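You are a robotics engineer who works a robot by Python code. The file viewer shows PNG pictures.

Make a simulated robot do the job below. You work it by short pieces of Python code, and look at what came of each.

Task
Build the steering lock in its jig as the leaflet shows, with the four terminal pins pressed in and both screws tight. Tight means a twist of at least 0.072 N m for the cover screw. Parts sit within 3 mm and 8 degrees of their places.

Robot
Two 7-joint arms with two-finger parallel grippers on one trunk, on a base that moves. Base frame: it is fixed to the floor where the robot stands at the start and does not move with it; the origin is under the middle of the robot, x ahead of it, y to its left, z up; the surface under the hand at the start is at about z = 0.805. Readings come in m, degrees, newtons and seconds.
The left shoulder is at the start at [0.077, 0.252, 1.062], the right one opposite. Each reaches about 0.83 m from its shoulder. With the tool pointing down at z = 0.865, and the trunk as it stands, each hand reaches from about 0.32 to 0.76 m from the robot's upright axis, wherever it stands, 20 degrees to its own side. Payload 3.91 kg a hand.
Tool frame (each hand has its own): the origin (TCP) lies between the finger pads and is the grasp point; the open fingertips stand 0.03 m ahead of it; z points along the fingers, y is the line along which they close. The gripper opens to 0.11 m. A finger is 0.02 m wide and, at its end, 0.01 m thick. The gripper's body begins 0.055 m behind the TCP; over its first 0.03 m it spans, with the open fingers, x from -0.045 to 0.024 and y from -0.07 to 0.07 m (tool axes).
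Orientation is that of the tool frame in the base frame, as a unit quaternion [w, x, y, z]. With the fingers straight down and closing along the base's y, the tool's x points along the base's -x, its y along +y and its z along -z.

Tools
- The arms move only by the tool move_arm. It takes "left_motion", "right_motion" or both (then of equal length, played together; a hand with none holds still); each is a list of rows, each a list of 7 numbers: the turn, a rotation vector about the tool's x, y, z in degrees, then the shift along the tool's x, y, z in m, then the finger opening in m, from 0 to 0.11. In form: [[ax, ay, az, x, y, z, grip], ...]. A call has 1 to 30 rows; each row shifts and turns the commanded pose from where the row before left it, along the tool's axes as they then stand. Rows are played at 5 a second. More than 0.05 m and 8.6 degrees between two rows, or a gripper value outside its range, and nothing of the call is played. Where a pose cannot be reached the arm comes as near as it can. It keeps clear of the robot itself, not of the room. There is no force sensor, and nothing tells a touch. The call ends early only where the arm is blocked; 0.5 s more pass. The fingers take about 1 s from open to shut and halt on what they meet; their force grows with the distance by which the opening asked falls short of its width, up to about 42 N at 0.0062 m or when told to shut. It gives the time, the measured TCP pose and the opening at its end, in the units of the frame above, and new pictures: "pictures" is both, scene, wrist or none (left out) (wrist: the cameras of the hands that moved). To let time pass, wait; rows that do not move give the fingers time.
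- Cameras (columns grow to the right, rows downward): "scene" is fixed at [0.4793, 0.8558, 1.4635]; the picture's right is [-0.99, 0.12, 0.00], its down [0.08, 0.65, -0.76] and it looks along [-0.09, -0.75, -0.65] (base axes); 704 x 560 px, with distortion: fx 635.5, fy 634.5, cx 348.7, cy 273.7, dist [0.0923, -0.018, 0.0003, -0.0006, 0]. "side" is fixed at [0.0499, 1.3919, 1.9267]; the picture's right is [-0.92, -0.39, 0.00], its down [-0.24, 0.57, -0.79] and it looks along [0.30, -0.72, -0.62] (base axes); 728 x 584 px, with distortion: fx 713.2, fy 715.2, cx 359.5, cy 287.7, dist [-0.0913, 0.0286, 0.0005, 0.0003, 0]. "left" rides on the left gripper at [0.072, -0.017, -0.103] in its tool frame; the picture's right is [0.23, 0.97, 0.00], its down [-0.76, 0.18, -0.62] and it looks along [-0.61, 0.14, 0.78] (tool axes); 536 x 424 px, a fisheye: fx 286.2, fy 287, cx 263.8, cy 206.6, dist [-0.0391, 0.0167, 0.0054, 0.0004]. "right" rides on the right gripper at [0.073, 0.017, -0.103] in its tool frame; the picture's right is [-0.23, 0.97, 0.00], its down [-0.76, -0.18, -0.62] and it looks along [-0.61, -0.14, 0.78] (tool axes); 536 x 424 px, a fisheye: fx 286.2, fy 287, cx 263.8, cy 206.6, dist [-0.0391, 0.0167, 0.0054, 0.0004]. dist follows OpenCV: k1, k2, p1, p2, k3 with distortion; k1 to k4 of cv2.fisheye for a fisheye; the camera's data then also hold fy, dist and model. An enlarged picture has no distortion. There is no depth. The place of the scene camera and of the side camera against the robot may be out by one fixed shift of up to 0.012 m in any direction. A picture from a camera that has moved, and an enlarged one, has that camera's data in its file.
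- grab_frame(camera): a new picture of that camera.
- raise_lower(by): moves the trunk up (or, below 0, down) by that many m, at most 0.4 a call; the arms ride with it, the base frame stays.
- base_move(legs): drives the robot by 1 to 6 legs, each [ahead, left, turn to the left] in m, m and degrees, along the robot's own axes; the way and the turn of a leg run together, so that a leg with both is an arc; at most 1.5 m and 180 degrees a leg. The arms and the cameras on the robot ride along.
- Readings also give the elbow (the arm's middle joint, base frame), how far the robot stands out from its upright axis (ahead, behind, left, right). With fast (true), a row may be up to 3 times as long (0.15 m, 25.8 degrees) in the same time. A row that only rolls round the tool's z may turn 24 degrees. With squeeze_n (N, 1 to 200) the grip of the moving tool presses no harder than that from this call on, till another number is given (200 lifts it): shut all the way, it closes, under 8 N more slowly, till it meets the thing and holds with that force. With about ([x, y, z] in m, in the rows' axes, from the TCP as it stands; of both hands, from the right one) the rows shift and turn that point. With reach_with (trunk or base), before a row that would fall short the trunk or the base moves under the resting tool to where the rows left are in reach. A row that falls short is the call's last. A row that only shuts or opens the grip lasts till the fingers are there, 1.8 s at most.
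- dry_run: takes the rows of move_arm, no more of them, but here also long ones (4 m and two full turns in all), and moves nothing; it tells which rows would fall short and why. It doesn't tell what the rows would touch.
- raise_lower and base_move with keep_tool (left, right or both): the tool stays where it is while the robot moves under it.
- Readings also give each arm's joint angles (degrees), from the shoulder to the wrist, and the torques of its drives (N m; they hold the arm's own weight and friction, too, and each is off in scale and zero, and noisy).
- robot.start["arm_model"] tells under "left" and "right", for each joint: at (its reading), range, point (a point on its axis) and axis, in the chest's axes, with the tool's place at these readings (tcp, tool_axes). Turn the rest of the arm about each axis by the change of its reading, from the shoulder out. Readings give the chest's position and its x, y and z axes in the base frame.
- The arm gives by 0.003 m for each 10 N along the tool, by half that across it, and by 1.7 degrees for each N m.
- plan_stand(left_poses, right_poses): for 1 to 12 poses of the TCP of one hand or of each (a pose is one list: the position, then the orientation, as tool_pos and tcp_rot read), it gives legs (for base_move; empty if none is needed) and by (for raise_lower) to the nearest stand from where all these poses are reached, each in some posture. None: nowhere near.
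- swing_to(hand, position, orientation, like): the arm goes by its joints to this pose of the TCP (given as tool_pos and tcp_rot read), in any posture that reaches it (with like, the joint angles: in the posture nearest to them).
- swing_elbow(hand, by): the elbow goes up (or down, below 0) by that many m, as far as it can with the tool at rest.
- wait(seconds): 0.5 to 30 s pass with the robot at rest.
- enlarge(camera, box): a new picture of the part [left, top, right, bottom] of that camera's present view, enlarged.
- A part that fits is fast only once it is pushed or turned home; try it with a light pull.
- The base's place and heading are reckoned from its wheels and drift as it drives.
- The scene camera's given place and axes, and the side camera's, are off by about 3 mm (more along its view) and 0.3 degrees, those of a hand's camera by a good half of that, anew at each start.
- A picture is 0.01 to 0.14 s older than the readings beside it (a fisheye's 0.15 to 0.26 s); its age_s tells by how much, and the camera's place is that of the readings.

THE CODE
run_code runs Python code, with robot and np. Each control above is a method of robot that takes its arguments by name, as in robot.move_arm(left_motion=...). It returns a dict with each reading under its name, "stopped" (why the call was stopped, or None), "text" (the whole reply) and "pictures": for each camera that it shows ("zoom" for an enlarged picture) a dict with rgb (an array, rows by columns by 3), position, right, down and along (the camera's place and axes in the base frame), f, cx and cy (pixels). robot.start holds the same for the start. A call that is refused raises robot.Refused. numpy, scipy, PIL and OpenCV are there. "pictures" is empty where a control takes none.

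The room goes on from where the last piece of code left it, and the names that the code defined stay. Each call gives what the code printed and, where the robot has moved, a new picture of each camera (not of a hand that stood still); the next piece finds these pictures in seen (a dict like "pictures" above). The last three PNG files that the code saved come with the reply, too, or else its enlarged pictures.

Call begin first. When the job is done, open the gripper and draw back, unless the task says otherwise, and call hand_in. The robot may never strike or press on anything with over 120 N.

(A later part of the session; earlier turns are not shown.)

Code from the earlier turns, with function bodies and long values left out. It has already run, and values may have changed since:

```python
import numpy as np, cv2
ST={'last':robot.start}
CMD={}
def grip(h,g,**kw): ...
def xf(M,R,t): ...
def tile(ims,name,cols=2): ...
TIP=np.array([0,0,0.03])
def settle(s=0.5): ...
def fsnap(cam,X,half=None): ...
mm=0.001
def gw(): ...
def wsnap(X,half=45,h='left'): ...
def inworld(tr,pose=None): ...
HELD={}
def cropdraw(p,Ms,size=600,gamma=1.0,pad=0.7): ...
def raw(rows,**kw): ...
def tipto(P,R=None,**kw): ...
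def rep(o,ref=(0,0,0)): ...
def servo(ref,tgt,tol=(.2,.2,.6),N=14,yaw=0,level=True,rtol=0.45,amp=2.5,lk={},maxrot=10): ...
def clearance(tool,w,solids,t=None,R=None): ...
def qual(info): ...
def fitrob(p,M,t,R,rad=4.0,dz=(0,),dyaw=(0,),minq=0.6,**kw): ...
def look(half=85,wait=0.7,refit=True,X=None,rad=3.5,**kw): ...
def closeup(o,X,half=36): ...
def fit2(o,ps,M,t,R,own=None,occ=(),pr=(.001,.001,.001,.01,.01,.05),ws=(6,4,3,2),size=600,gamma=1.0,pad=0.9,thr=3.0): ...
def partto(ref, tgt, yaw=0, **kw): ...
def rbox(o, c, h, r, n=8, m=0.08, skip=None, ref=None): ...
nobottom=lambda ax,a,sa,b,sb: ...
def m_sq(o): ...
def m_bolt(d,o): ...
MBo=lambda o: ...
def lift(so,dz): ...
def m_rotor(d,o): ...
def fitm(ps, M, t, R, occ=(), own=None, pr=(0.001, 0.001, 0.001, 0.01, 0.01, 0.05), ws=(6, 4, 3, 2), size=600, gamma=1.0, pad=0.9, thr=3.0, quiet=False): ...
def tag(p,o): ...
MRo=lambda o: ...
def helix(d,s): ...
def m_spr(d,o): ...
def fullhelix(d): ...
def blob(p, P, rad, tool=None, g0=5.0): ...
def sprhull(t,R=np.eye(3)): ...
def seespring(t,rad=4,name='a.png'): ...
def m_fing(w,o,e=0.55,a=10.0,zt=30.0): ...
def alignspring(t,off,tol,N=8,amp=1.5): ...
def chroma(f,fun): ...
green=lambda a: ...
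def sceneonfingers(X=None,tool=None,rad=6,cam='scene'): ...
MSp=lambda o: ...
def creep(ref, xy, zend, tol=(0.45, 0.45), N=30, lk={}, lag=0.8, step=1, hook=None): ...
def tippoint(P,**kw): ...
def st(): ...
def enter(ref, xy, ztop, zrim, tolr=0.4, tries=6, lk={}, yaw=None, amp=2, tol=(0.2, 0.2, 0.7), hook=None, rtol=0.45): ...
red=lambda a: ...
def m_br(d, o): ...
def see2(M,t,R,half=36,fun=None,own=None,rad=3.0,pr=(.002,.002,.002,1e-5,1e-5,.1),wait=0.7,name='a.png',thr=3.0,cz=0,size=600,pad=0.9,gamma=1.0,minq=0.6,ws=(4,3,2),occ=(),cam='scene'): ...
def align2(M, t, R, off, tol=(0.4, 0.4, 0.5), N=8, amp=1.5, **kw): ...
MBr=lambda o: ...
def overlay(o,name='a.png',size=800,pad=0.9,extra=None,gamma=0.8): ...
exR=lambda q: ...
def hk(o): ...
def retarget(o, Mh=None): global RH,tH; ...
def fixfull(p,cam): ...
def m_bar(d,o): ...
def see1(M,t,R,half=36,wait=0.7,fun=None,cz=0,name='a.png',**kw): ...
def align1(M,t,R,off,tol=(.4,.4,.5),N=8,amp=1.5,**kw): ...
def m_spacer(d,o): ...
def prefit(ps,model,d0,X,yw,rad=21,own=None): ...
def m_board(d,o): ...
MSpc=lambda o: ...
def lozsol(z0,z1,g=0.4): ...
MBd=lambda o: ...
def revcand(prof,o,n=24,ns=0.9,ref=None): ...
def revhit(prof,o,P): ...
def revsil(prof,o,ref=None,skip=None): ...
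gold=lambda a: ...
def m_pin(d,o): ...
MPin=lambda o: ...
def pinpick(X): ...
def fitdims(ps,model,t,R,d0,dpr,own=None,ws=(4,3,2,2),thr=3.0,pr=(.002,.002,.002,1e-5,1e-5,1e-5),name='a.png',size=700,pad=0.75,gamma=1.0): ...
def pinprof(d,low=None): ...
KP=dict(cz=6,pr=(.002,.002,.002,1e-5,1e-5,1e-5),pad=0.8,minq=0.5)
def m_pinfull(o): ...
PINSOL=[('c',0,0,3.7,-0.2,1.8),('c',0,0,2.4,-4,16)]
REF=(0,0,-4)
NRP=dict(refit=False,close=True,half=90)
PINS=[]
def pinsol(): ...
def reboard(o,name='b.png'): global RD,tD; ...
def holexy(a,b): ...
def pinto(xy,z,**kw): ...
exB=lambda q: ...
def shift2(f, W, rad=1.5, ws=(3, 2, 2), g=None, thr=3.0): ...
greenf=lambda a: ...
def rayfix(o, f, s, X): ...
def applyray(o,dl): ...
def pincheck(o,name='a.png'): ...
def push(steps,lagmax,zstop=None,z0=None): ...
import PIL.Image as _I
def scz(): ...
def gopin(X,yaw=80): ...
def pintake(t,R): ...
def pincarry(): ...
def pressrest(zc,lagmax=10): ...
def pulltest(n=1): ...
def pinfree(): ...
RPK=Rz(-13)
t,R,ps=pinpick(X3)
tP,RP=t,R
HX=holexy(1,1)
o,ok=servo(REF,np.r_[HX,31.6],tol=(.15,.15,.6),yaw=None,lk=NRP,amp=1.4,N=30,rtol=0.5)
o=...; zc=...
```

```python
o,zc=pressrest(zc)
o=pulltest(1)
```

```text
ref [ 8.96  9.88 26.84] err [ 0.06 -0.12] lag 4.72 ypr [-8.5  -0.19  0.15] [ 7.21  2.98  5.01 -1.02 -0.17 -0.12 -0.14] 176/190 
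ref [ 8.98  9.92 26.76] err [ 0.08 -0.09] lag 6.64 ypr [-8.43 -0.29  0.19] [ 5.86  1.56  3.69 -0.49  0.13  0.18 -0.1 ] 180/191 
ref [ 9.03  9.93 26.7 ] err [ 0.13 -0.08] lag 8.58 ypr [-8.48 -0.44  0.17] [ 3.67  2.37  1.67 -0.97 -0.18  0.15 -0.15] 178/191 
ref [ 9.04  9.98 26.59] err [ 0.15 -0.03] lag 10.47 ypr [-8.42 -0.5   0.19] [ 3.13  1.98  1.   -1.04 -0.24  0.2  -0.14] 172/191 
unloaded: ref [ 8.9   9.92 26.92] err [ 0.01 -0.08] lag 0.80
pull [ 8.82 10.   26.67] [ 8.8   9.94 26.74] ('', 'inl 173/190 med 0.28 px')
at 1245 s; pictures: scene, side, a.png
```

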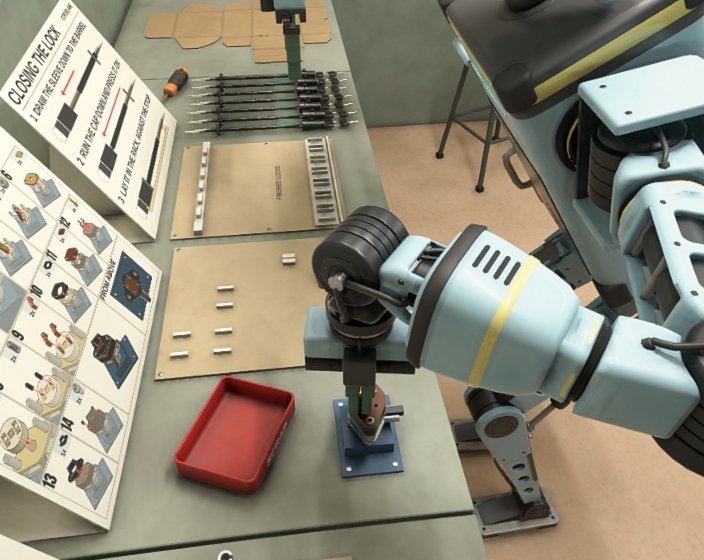

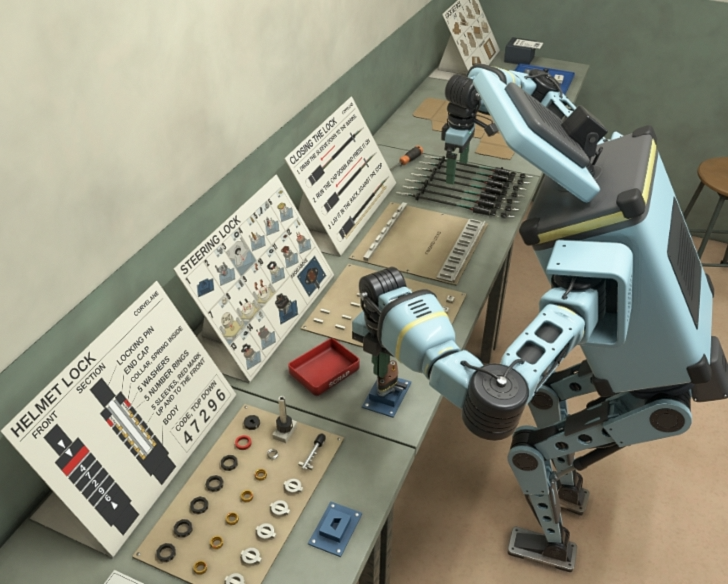

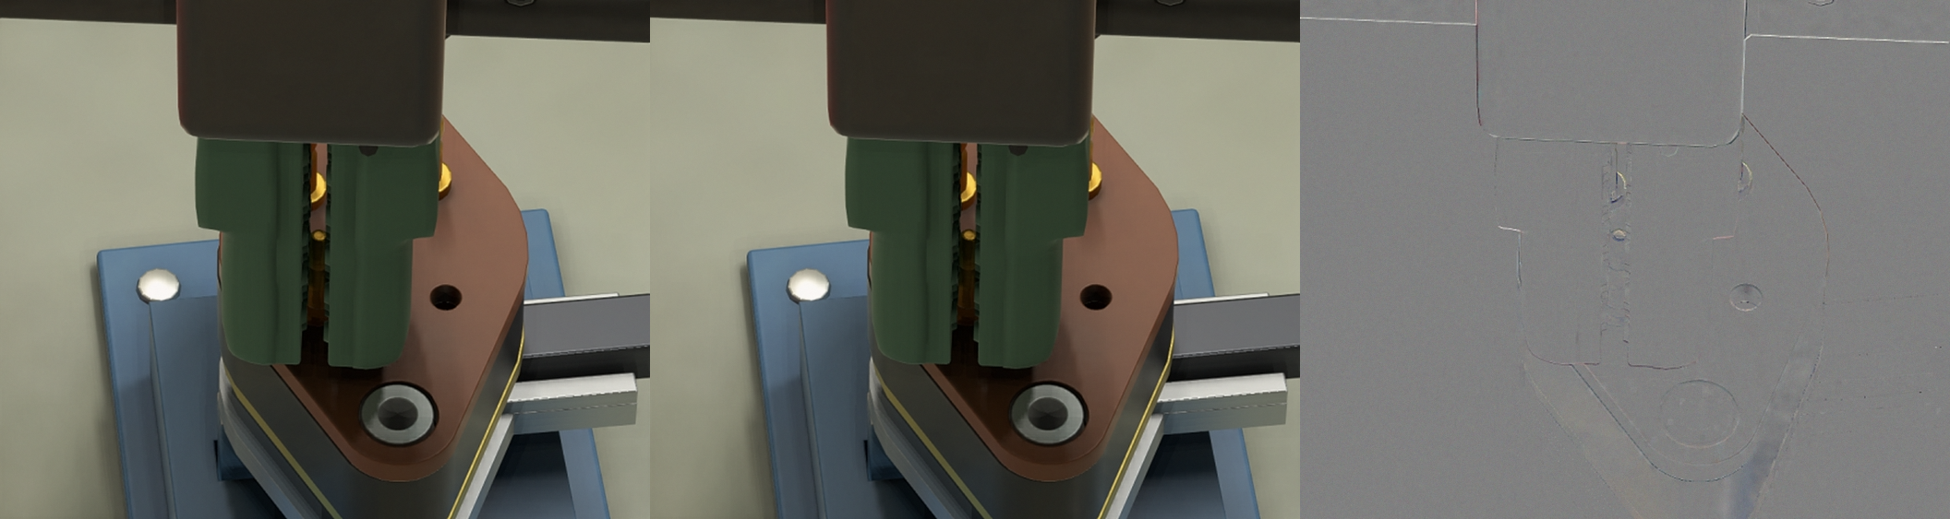

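```python
o=pulltest(1)
```

```text
pull [ 8.81  9.94 26.74] [ 8.82 10.06 26.96] ('', 'inl 158/190 med 0.36 px')
at 1246 s; pictures: scene, side, a.png
```

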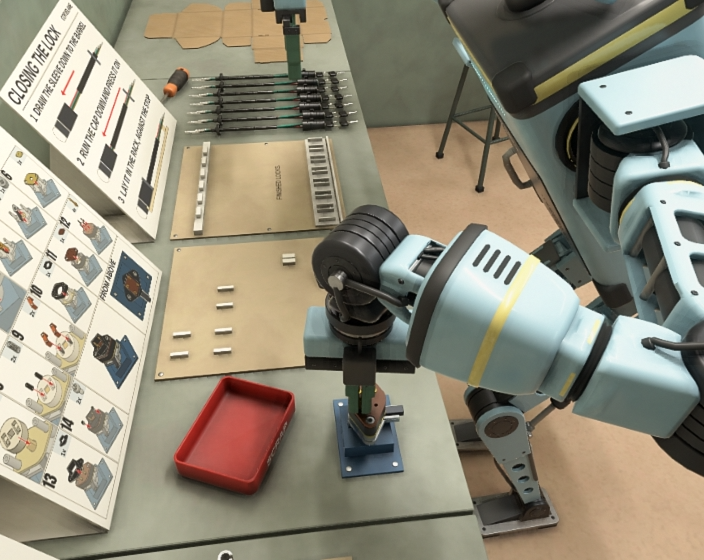

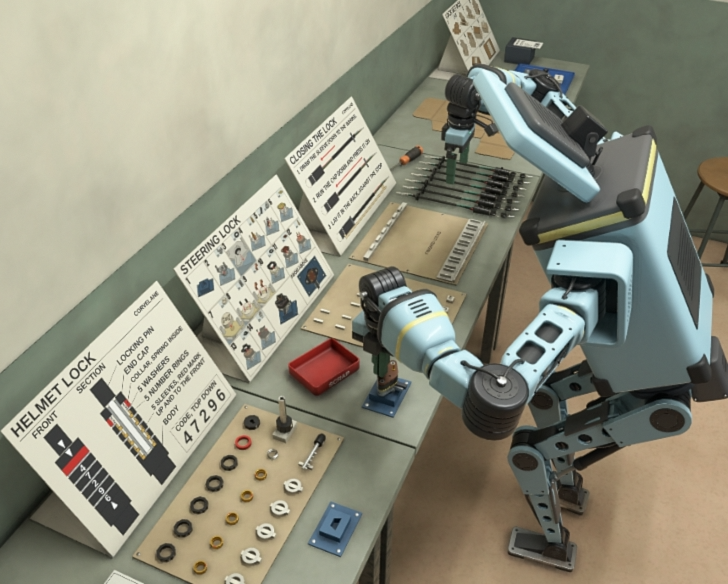

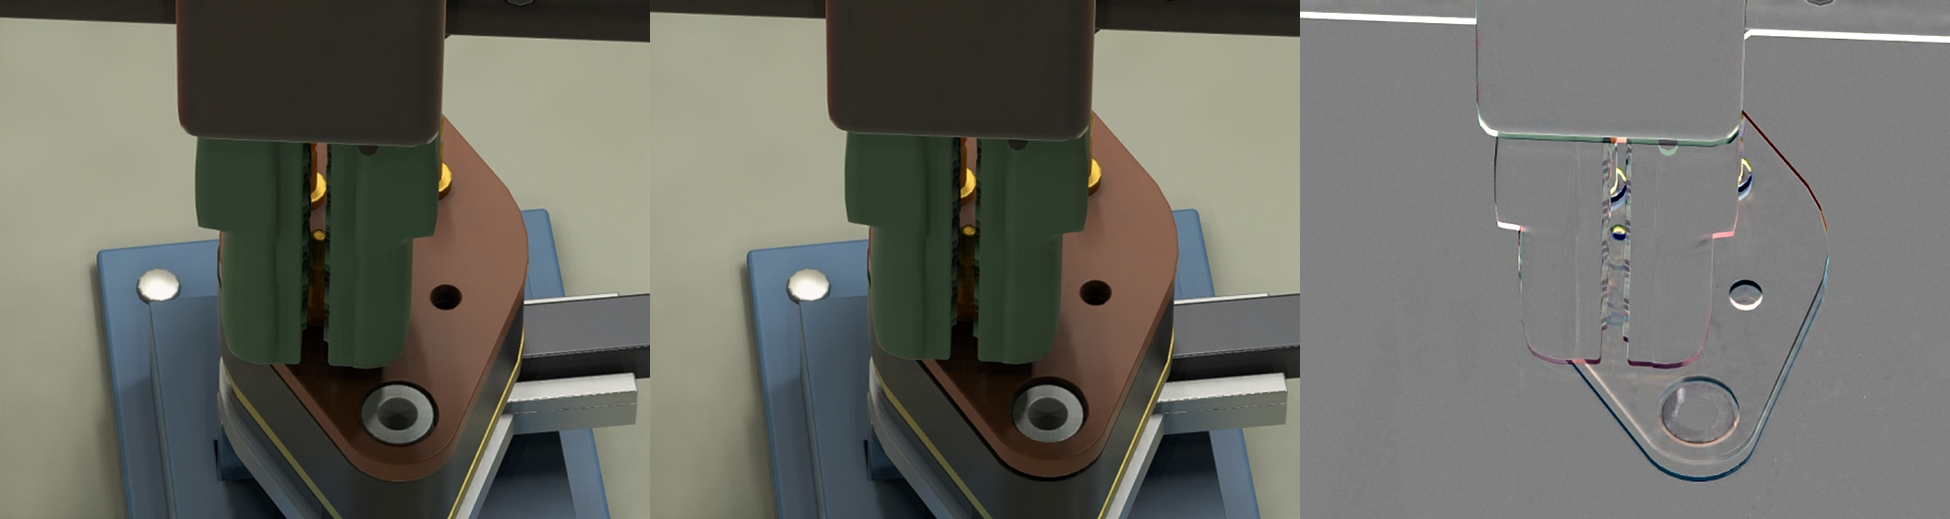

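```python
raw([(0,0,-1)]); o=look(**NRP); rep(o,REF)
pinfree()
```

```text
ref [ 8.85  9.88 26.83] ypr [-8.44  0.05  0.12] | in tool [ 5.41 -0.07 35.74] | tip [ 9.57 15.22 36.58] ('', 'inl 168/189 med 0.28 px')
left t 1247.6 pos [0.4166 0.4147 0.9045] yaw/tilt/roll [80.1   0.16  0.01] grip 0.007 meas-cmd mm [-1.1  0.3 -1.6] rot [ 0.16 -0.01  0.1 ]
opening 0.007
left t 1250.8 pos [0.4165 0.4125 0.933 ] yaw/tilt/roll [80.1   0.16  0.01] grip 0.0498 meas-cmd mm [-1.2 -1.9 -1.1] rot [ 0.16 -0.01  0.1 ]
tip [ 9.93 15.77 64.71] ('', 'inl 245/287 med 0.28 px')
housing in jig [ 0.6  -0.25 17.1 ] [-0.93  0.    0.  ] inl 169/180 med 0.15 px
scene trim [ 0.21 -0.14 -0.21] inl 157/200 med 0.23 px
fitm at [-0.07  0.3  30.  ] ypr [-0.03 -0.   -0.  ] inl 171/208 med 0.32 px [108, 100]
scene trim [ 0.21 -0.15 -0.23] inl 240/300 med 0.28 px
fitm at [ 8.93 -9.31 30.62] ypr [0.   0.06 1.54] inl 74/108 med 0.69 px [47, 61]
fitm at [-9.03 -9.55 30.37] ypr [-0.   -0.54  0.61] inl 81/108 med 0.55 px [47, 61]
fitm at [ 8.91 10.86 30.86] ypr [0.01 0.32 2.13] inl 86/110 med 0.36 px [51, 59]
at 1252 s; pictures: scene, left, side, b.png, a.png
```

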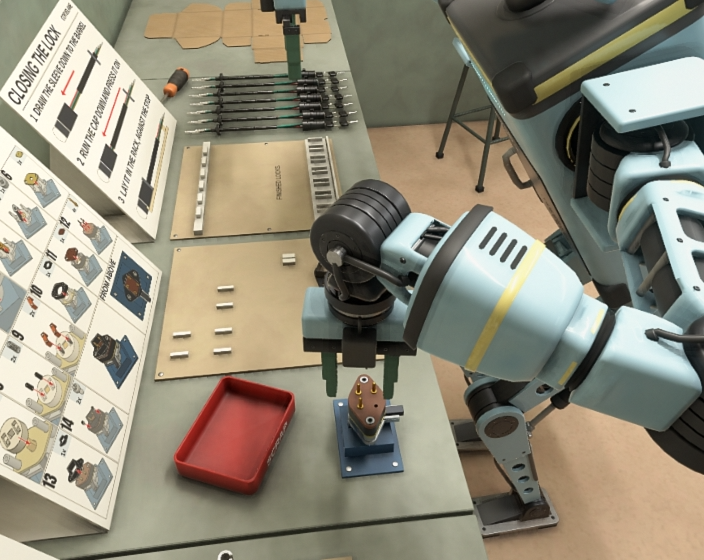

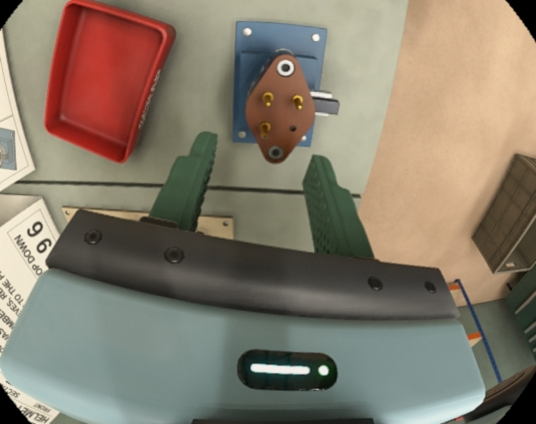

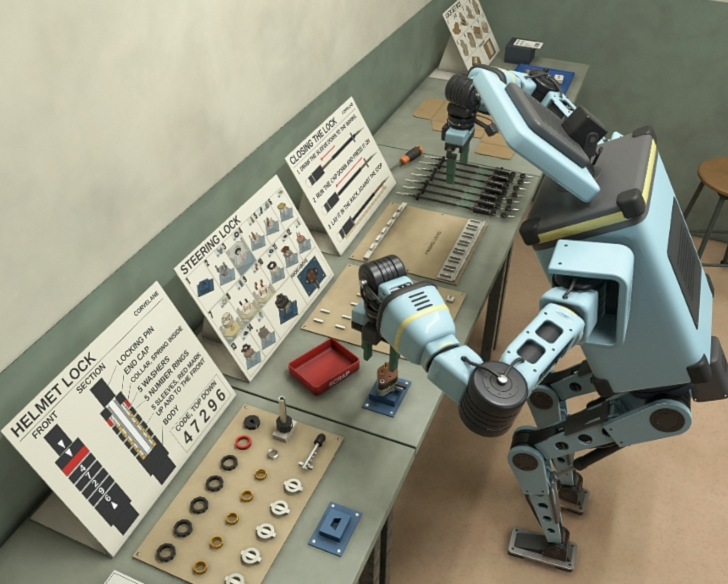

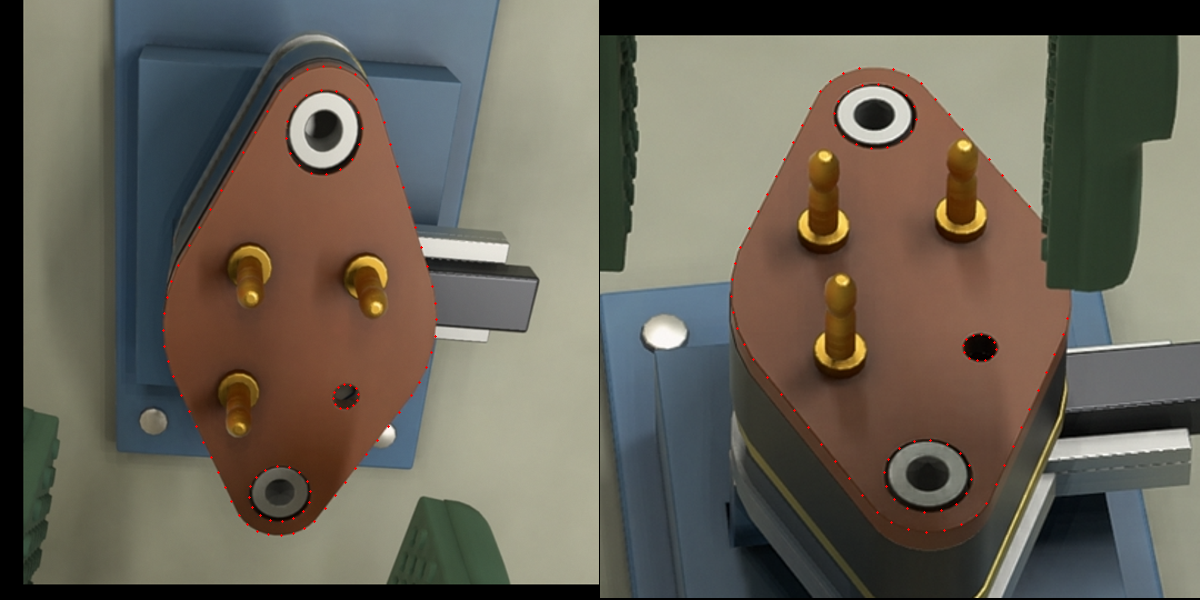

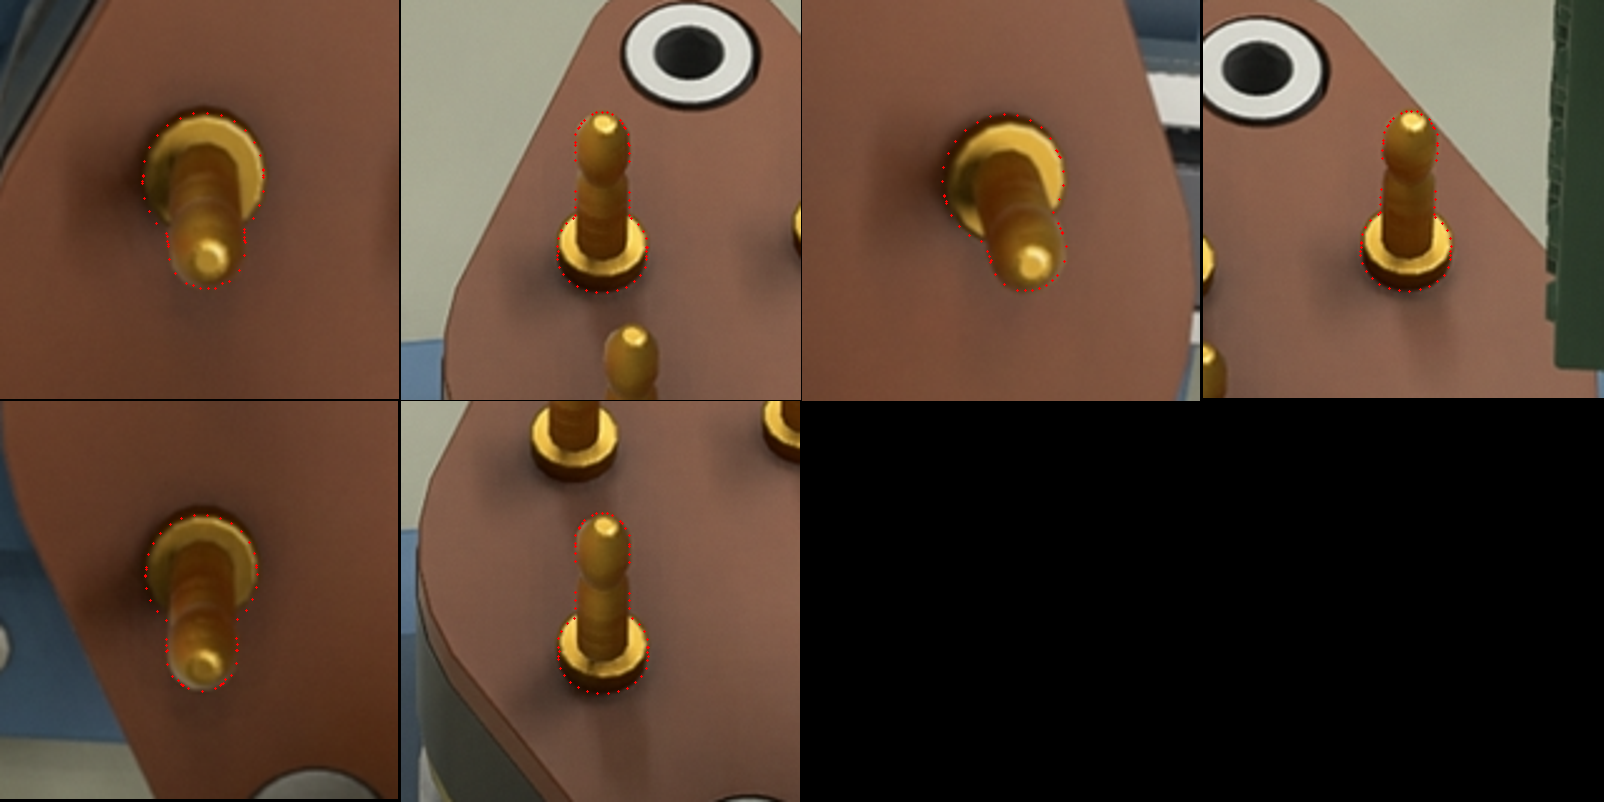

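```python
X4=np.array([0.3762,0.148,0.811])
gopin(X4,77); settle(0.7)
p=wsnap(X4+[0,0,0.006],36); f=fsnap('scene',X4+[0,0,0.02])
tile([_I.fromarray(p['rgb']),_I.fromarray(f['rgb'])],'a.png')
```

```text
left t 1255.7 pos [0.3763 0.1523 0.8739] yaw/tilt/roll [77.18 -0.14 -0.18] grip 0.0137 meas-cmd mm [-1.  -0.6 -1.1] rot [-0.18 -0.14  0.18]
[118.3, 43.2, -85.5, 132.2, 88.9, -93.1, 165.9]
at 1256 s; pictures: scene, left, side, a.png
```

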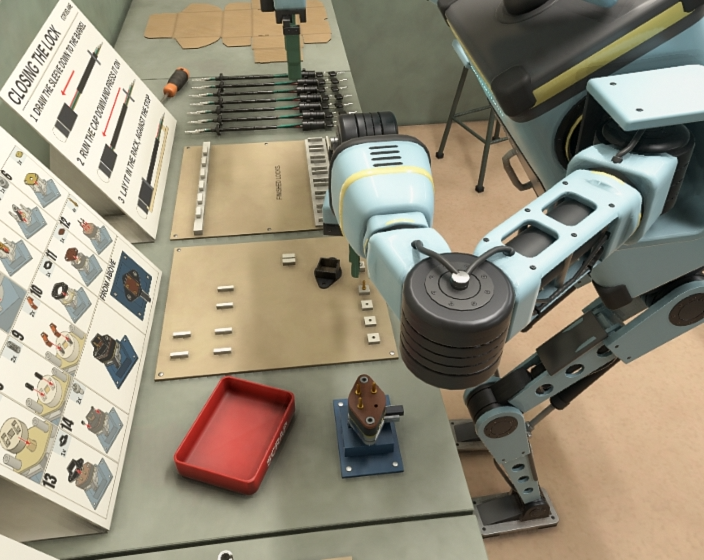

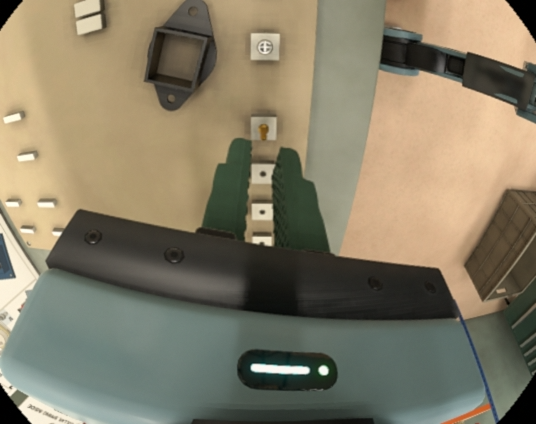

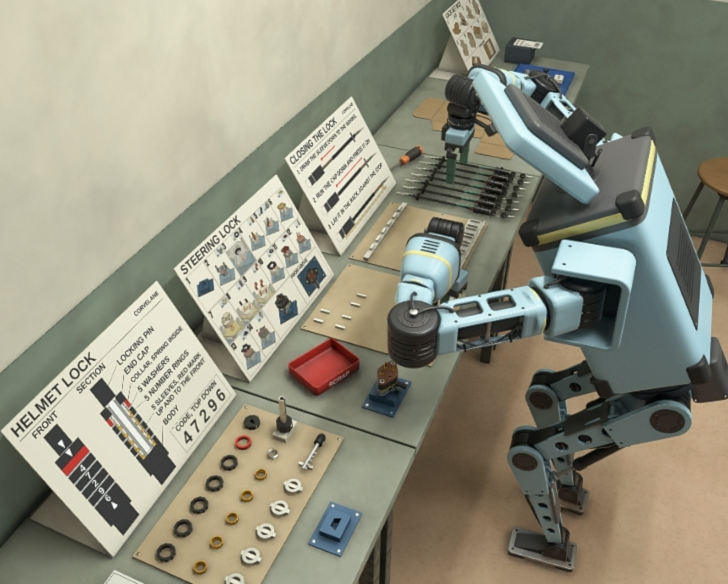

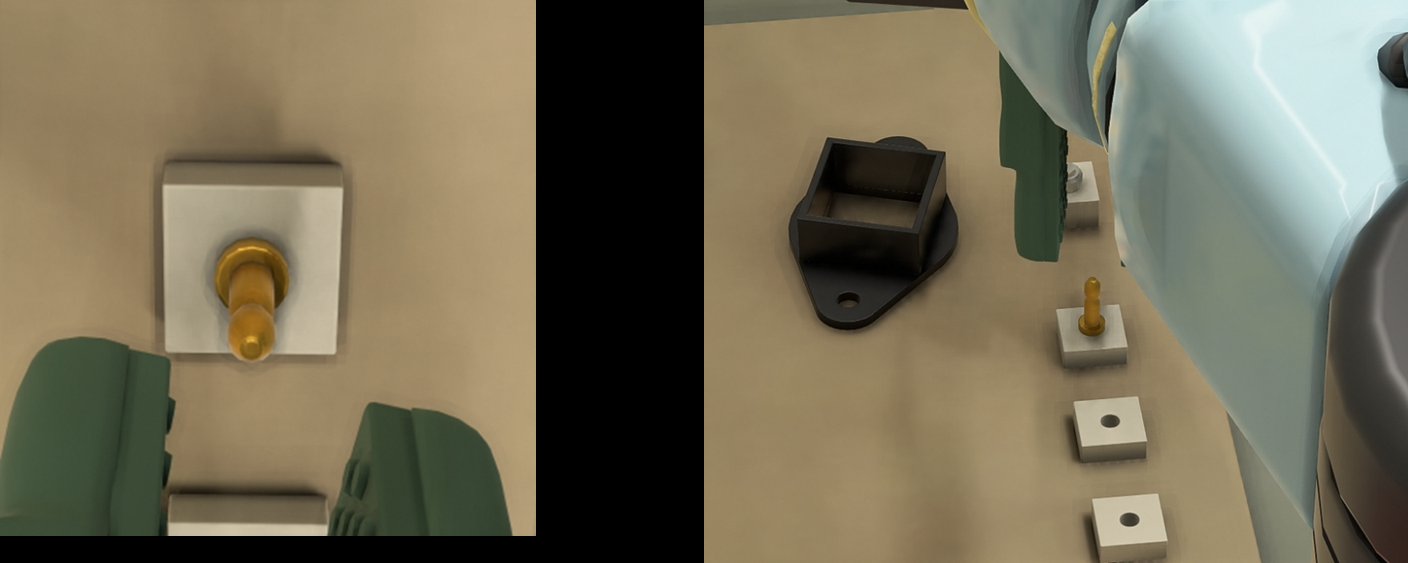

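```python
K1=dict(cz=6,pr=(.002,.002,1e-5,1e-5,1e-5,1e-5))
t,R,p=see1(MPin,X4,RPK,**K1)
tipto(t+R@np.array([0,5,19.5])*mm,step=0.006,quiet=True,g=0.010); grip('left',0.010)
t,R,p=align1(MPin,t,R,[0,5,19.5],tol=(.6,.8,.7),**K1)
raw([(0,0,-3)]*4+[(0,0,-1)])
t,R,p=see1(MPin,t,R,**K1)
t,R,ps=see2(MPin,t,R,rad=2,**KP)
```

```text
Traceback (most recent call last):
  File "code188", line 2, in <module>
    t,R,p=see1(MPin,X4,RPK,**K1)
          ~~~~^^^^^^^^^^^^^^^^^^
Short: poor fit inl 31/53 med 0.72 px
at 1257 s; pictures: scene, side, fail.png
```

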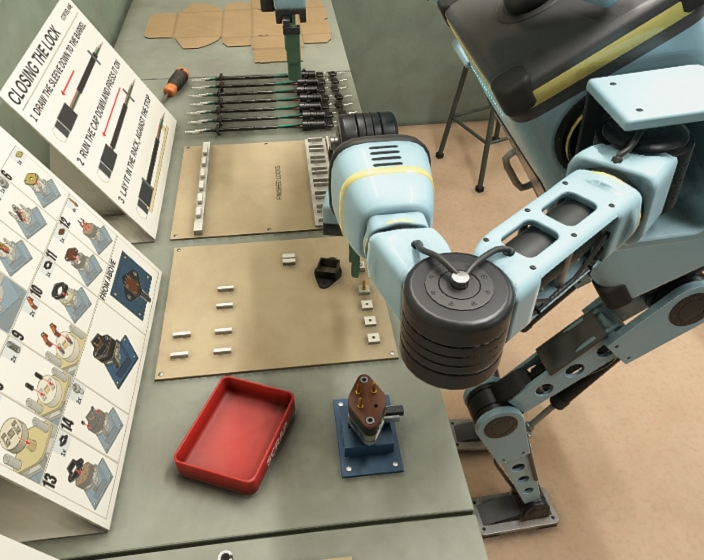

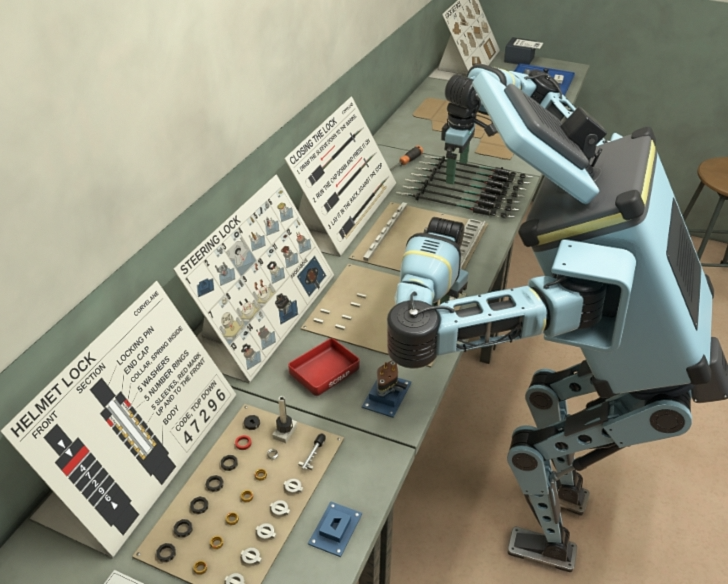

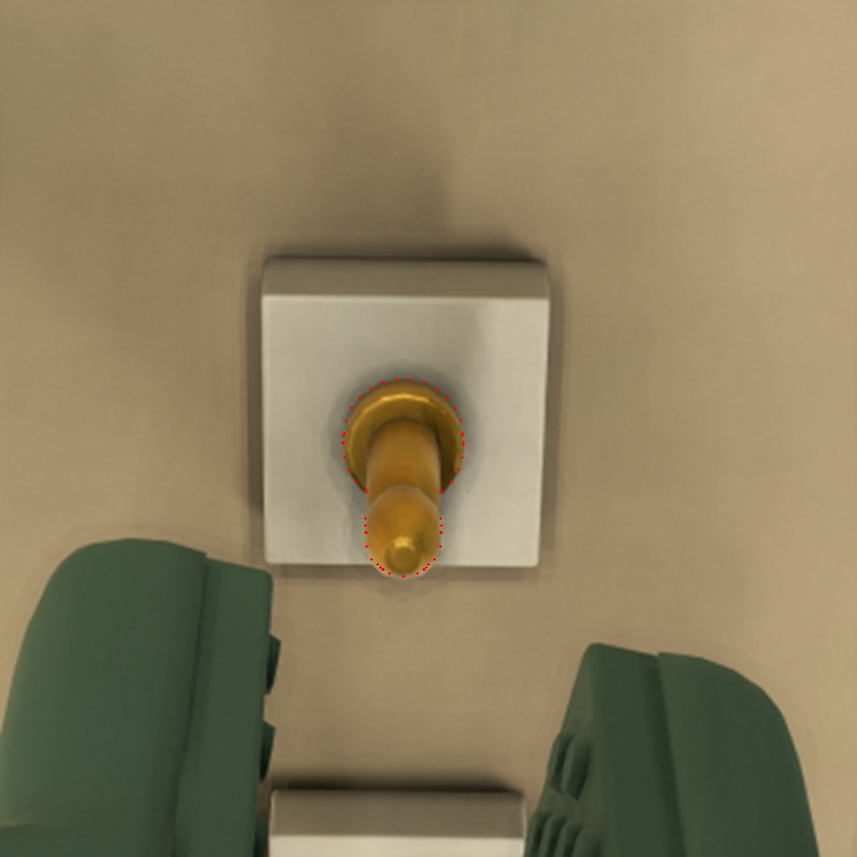

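```python
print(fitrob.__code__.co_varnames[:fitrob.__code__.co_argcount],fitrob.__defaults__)
K1=dict(cz=6,pr=(.002,.002,1e-5,1e-5,1e-5,1e-5),minq=0.45)
t,R,p=see1(MPin,X4,RPK,**K1)
tipto(t+R@np.array([0,5,19.5])*mm,step=0.006,quiet=True,g=0.010); grip('left',0.010)
t,R,p=align1(MPin,t,R,[0,5,19.5],tol=(.6,.8,.7),**K1)
raw([(0,0,-3)]*4+[(0,0,-1)])
t,R,p=see1(MPin,t,R,**K1)
t,R,ps=see2(MPin,t,R,rad=2,**KP)
```

```text
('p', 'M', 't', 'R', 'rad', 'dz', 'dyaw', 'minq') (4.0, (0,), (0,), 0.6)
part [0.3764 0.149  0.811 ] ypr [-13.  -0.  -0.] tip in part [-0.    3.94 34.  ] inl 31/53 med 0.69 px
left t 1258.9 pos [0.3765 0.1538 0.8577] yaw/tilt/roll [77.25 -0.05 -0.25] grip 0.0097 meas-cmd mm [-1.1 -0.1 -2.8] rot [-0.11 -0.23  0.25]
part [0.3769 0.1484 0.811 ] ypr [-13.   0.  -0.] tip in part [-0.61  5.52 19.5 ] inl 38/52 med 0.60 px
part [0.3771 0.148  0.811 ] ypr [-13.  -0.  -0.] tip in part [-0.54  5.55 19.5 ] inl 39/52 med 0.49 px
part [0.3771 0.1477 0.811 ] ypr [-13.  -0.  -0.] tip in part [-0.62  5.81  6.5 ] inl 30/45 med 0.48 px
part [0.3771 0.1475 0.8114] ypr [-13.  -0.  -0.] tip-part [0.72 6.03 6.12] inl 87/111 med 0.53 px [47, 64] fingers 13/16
at 1264 s; pictures: scene, left, side, a.png
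```

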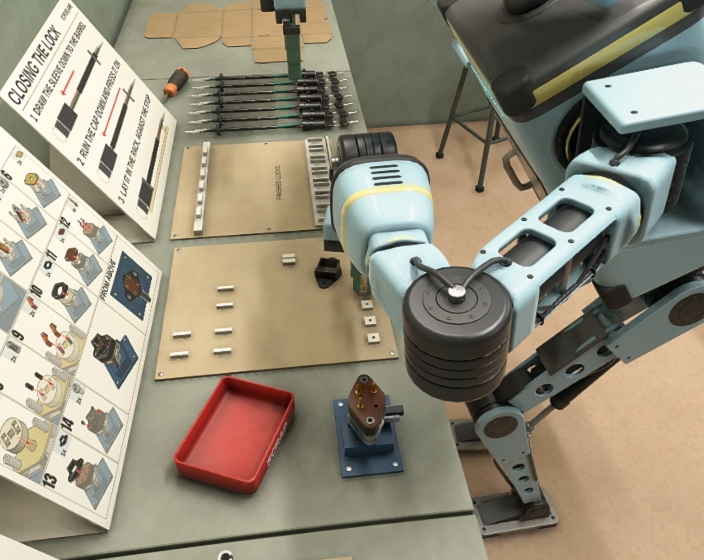

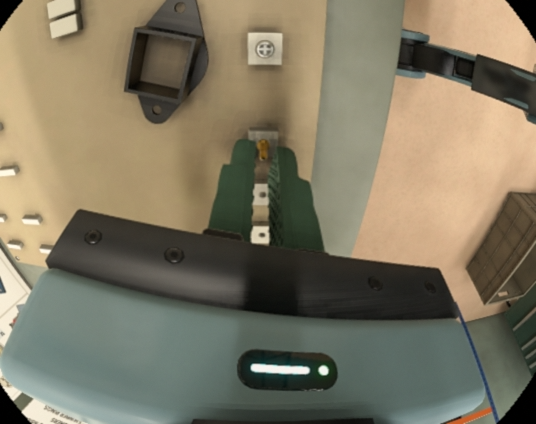

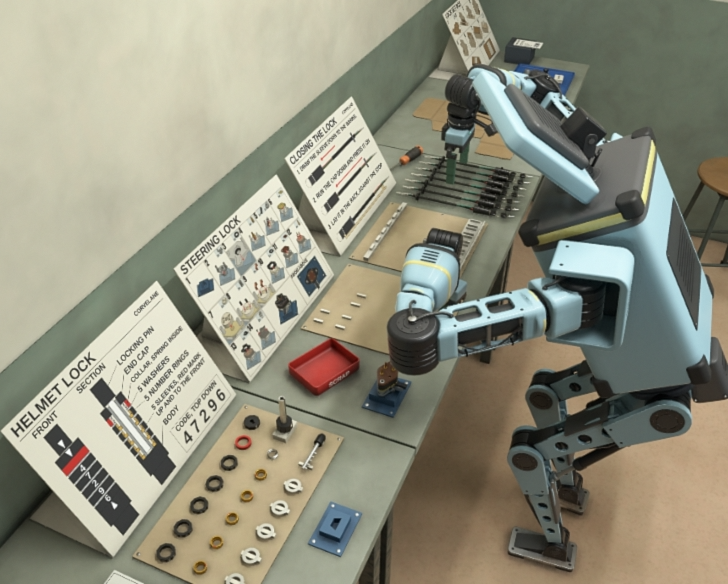

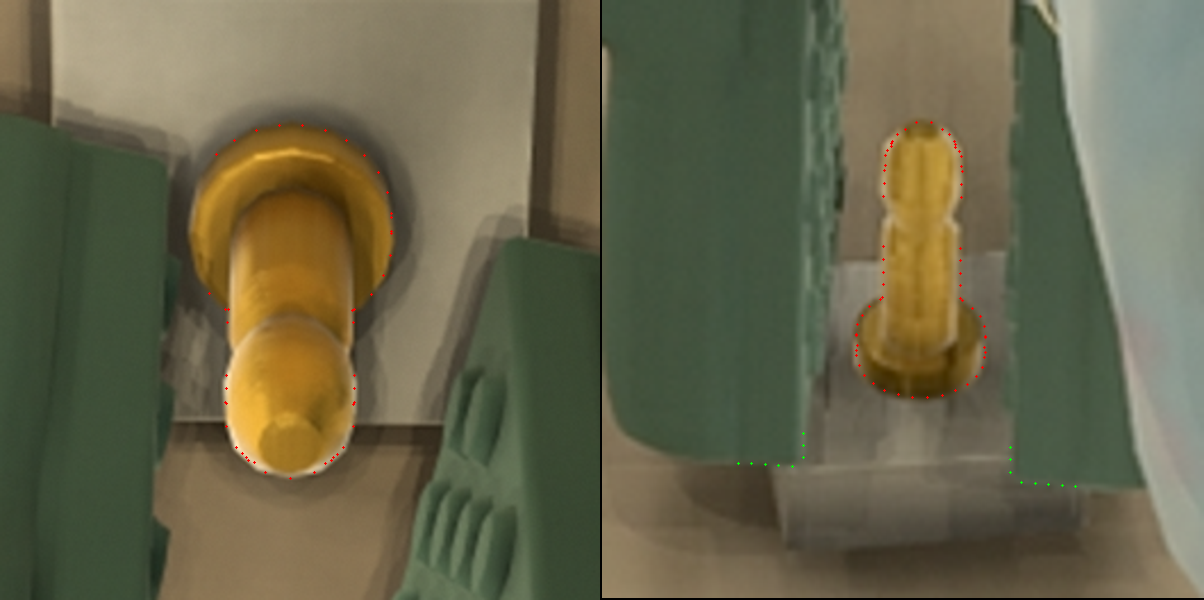

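```python
t,R,ps=align2(MPin,t,R,[0,5,6.5],tol=(.3,.7,.7),amp=1.0,N=12,rad=2,**KP)
tP,RP=t,R
c,Rc=CMD['left']; e=R.T@(c+Rc@TIP-t)*1000; print(e)
if abs(e[0])<0.35:
    c,Rc=CMD['left']; tr=(Rc.T@(t-c)*[1,0,1],Rc.T@R); print('in tool',(tr[0]*1000).round(2))
    grip('left',0,squeeze_n=200); print('opening',gw())
    raw([(0,0,1)]*6+[(0,0,3)]*5); settle(0.7)
    HELD.clear(); HELD.update(M=m_pinfull,tr=tr,solid=PINSOL,own=None,half=36,c=(0,0,4))
    t,R=inworld(tr); q=wsnap(t+[0,0,0.004],36)
    cropdraw(q,[xf(m_pinfull(R.T@(q['position']-t)*1000),R,t)],700,0.8,1.0).save('b.png')
```

```text
part [0.3771 0.1475 0.8114] ypr [-13.  -0.  -0.] tip-part [0.71 6.02 6.1 ] inl 85/111 med 0.52 px [47, 64] fingers 14/16 
part [0.3767 0.1475 0.8119] ypr [-13.  -0.  -0.] tip-part [1.28 5.03 5.59] inl 97/110 med 0.43 px [53, 57] fingers 16/16 
part [0.3767 0.1475 0.8118] ypr [-13.  -0.  -0.] tip-part [1.31 5.04 6.66] inl 92/109 med 0.44 px [53, 56] fingers 14/16 
[0.1452 5.2019 6.6649]
in tool [ 5.2   0.   36.66]
left t 1267.6 pos [0.3766 0.1532 0.8478] yaw/tilt/roll [77.25 -0.14 -0.18] grip 0.0026 meas-cmd mm [-1.4  0.7 -0.7] rot [-0.18 -0.14  0.25]
opening 0.0026
at 1271 s; pictures: scene, left, side, a.png, b.png
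```

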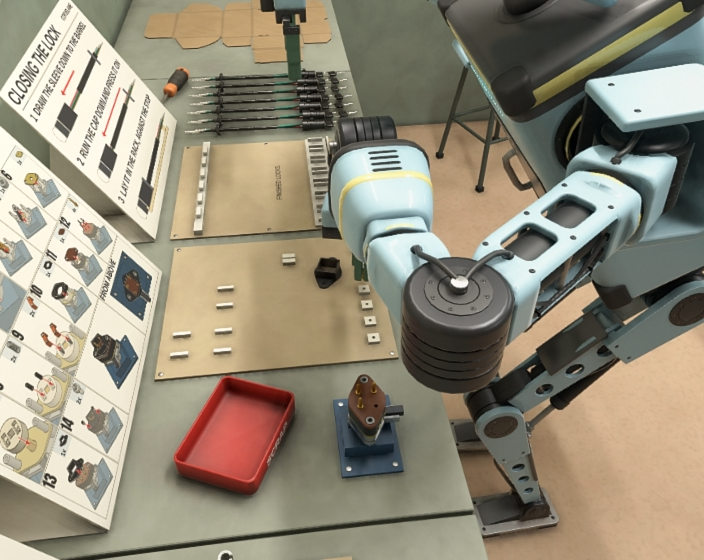

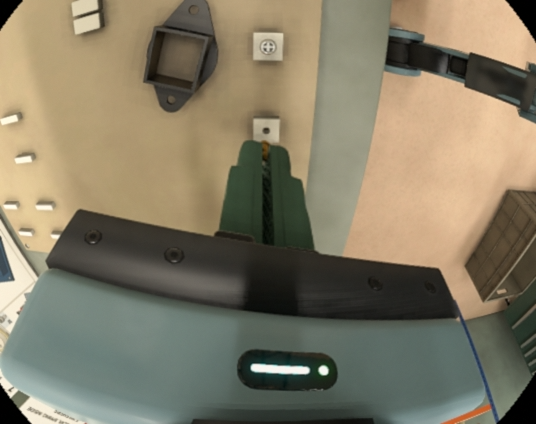

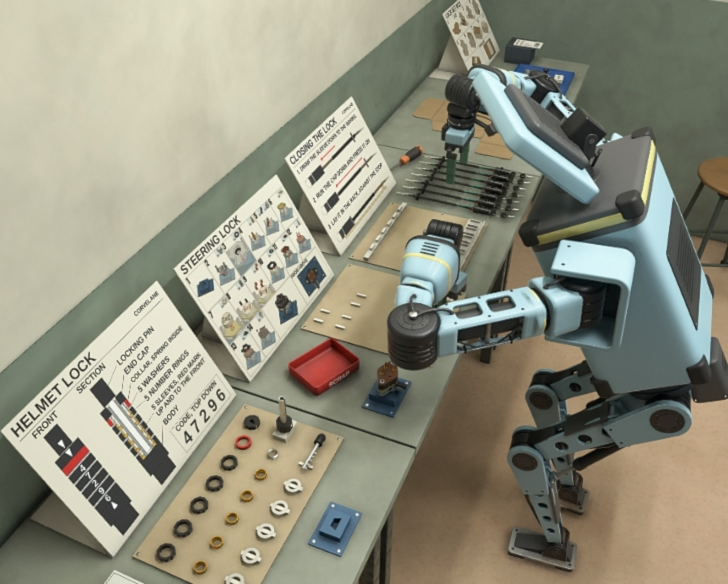

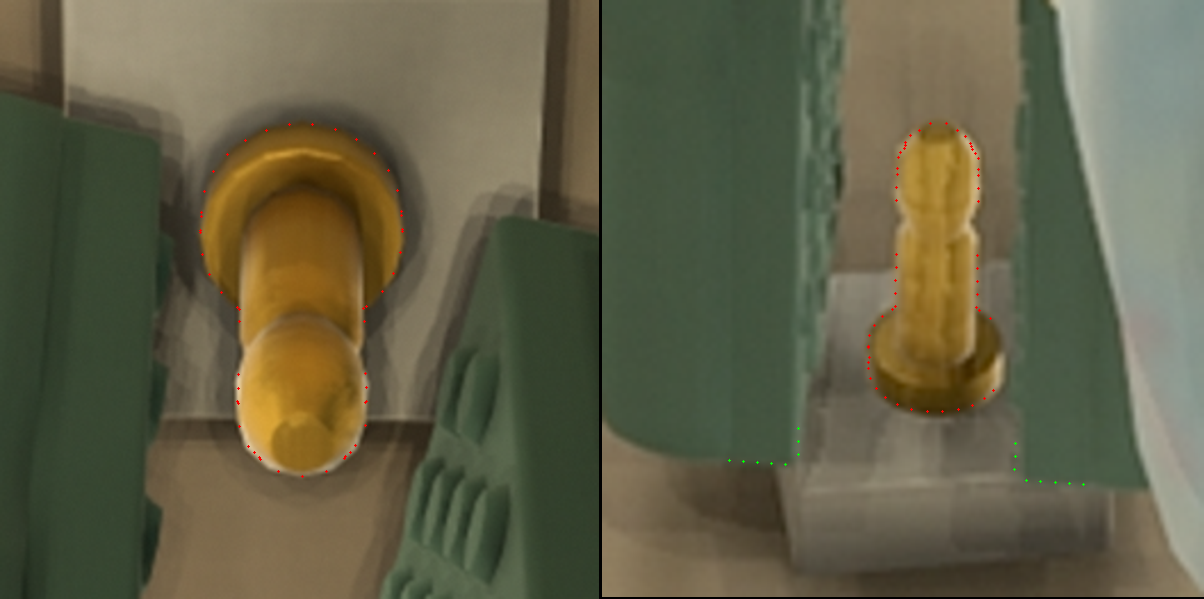

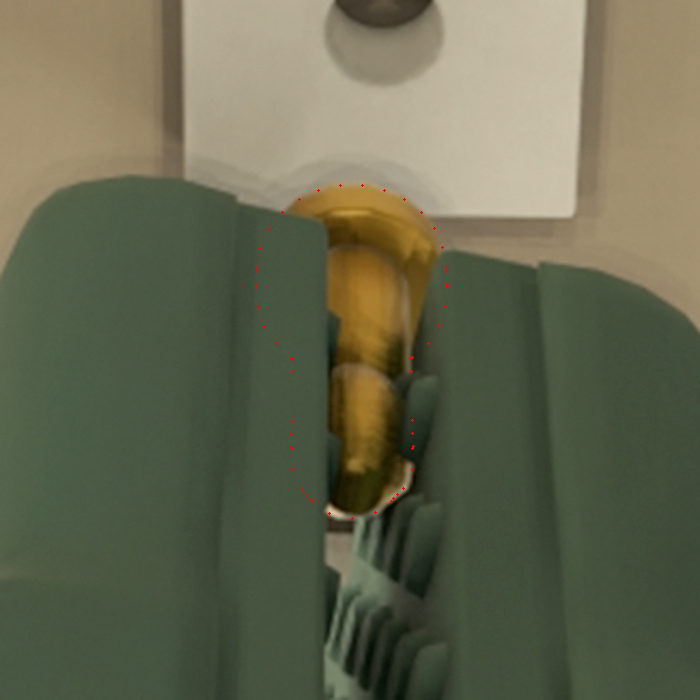

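```python
o=pincarry()
HX=holexy(-1,1); print(HX)
pinto(HX,50,step=0.008,quiet=True); o=look(**NRP); rep(o,REF)
applyray(o,0.65)
pinto(HX,40,step=0.005,quiet=True); o=look(**NRP); rep(o,REF)
print('clear',clearance((o['tool'][0]-[0,0,0.014],o['tool'][1]),gw(),[('c',*q,2.1,30,46) for q in PINS]))
pinto(HX,34,step=0.003,quiet=True); o=look(**NRP); rep(o,REF); s2=pincheck(o)
print(ST['last']['left_joint angles'])
```

```text
left t 1275.4 pos [0.4066 0.4111 0.9353] yaw/tilt/roll [79.86 -0.    0.  ] grip 0.0026 meas-cmd mm [-2.3 -1.5 -0.9] rot [ 0.    0.   -0.14]
ref [-1.4   7.31 56.24] ypr [-8.67  0.23  0.04] | in tool [ 5.2   0.   36.66] | tip [-0.58 12.44 66.91] ('', 'inl 184/217 med 0.21 px')
housing in jig [ 0.59 -0.28 17.1 ] [-1.06  0.    0.  ] inl 132/142 med 0.15 px
scene trim [ 0.18 -0.58 -0.82] inl 114/160 med 0.40 px
fitm at [-0.14  0.37 30.09] ypr [-0.04 -0.   -0.  ] inl 121/148 med 0.39 px [75, 73]
[-9.1288 10.3782]
ref [-8.47 10.39 50.  ] ypr [-8.57  0.12  0.05] | in tool [ 5.2   0.   36.66] | tip [-7.67 15.53 60.67] ('', 'inl 196/215 med 0.21 px')
ref [-8.47 10.4  40.78] ypr [-8.56  0.16  0.06] | in tool [ 5.48 -0.07 36.08] | tip [-7.69 15.82 50.87] ('', 'inl 181/201 med 0.23 px')
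clear [13.2, 13.4, 2.9]
ref [-9.26 11.07 33.67] ypr [-8.54  0.15  0.06] | in tool [ 5.48 -0.07 36.08] | tip [-8.49 16.49 43.76] ('', 'inl 173/191 med 0.22 px')
scene trim [ 0.15 -0.8  -1.11] inl 154/208 med 0.40 px
scene: fingers [-0.21 -0.56] inl 16/16 med 0.13 px pin top [ 0.   -0.16] inl 11/16 med 0.39 px
[114.2, 83.8, -73.6, 121.8, 93.7, -97.6, 118.1]
at 1281 s; pictures: scene, left, side, b.png, a.png
```

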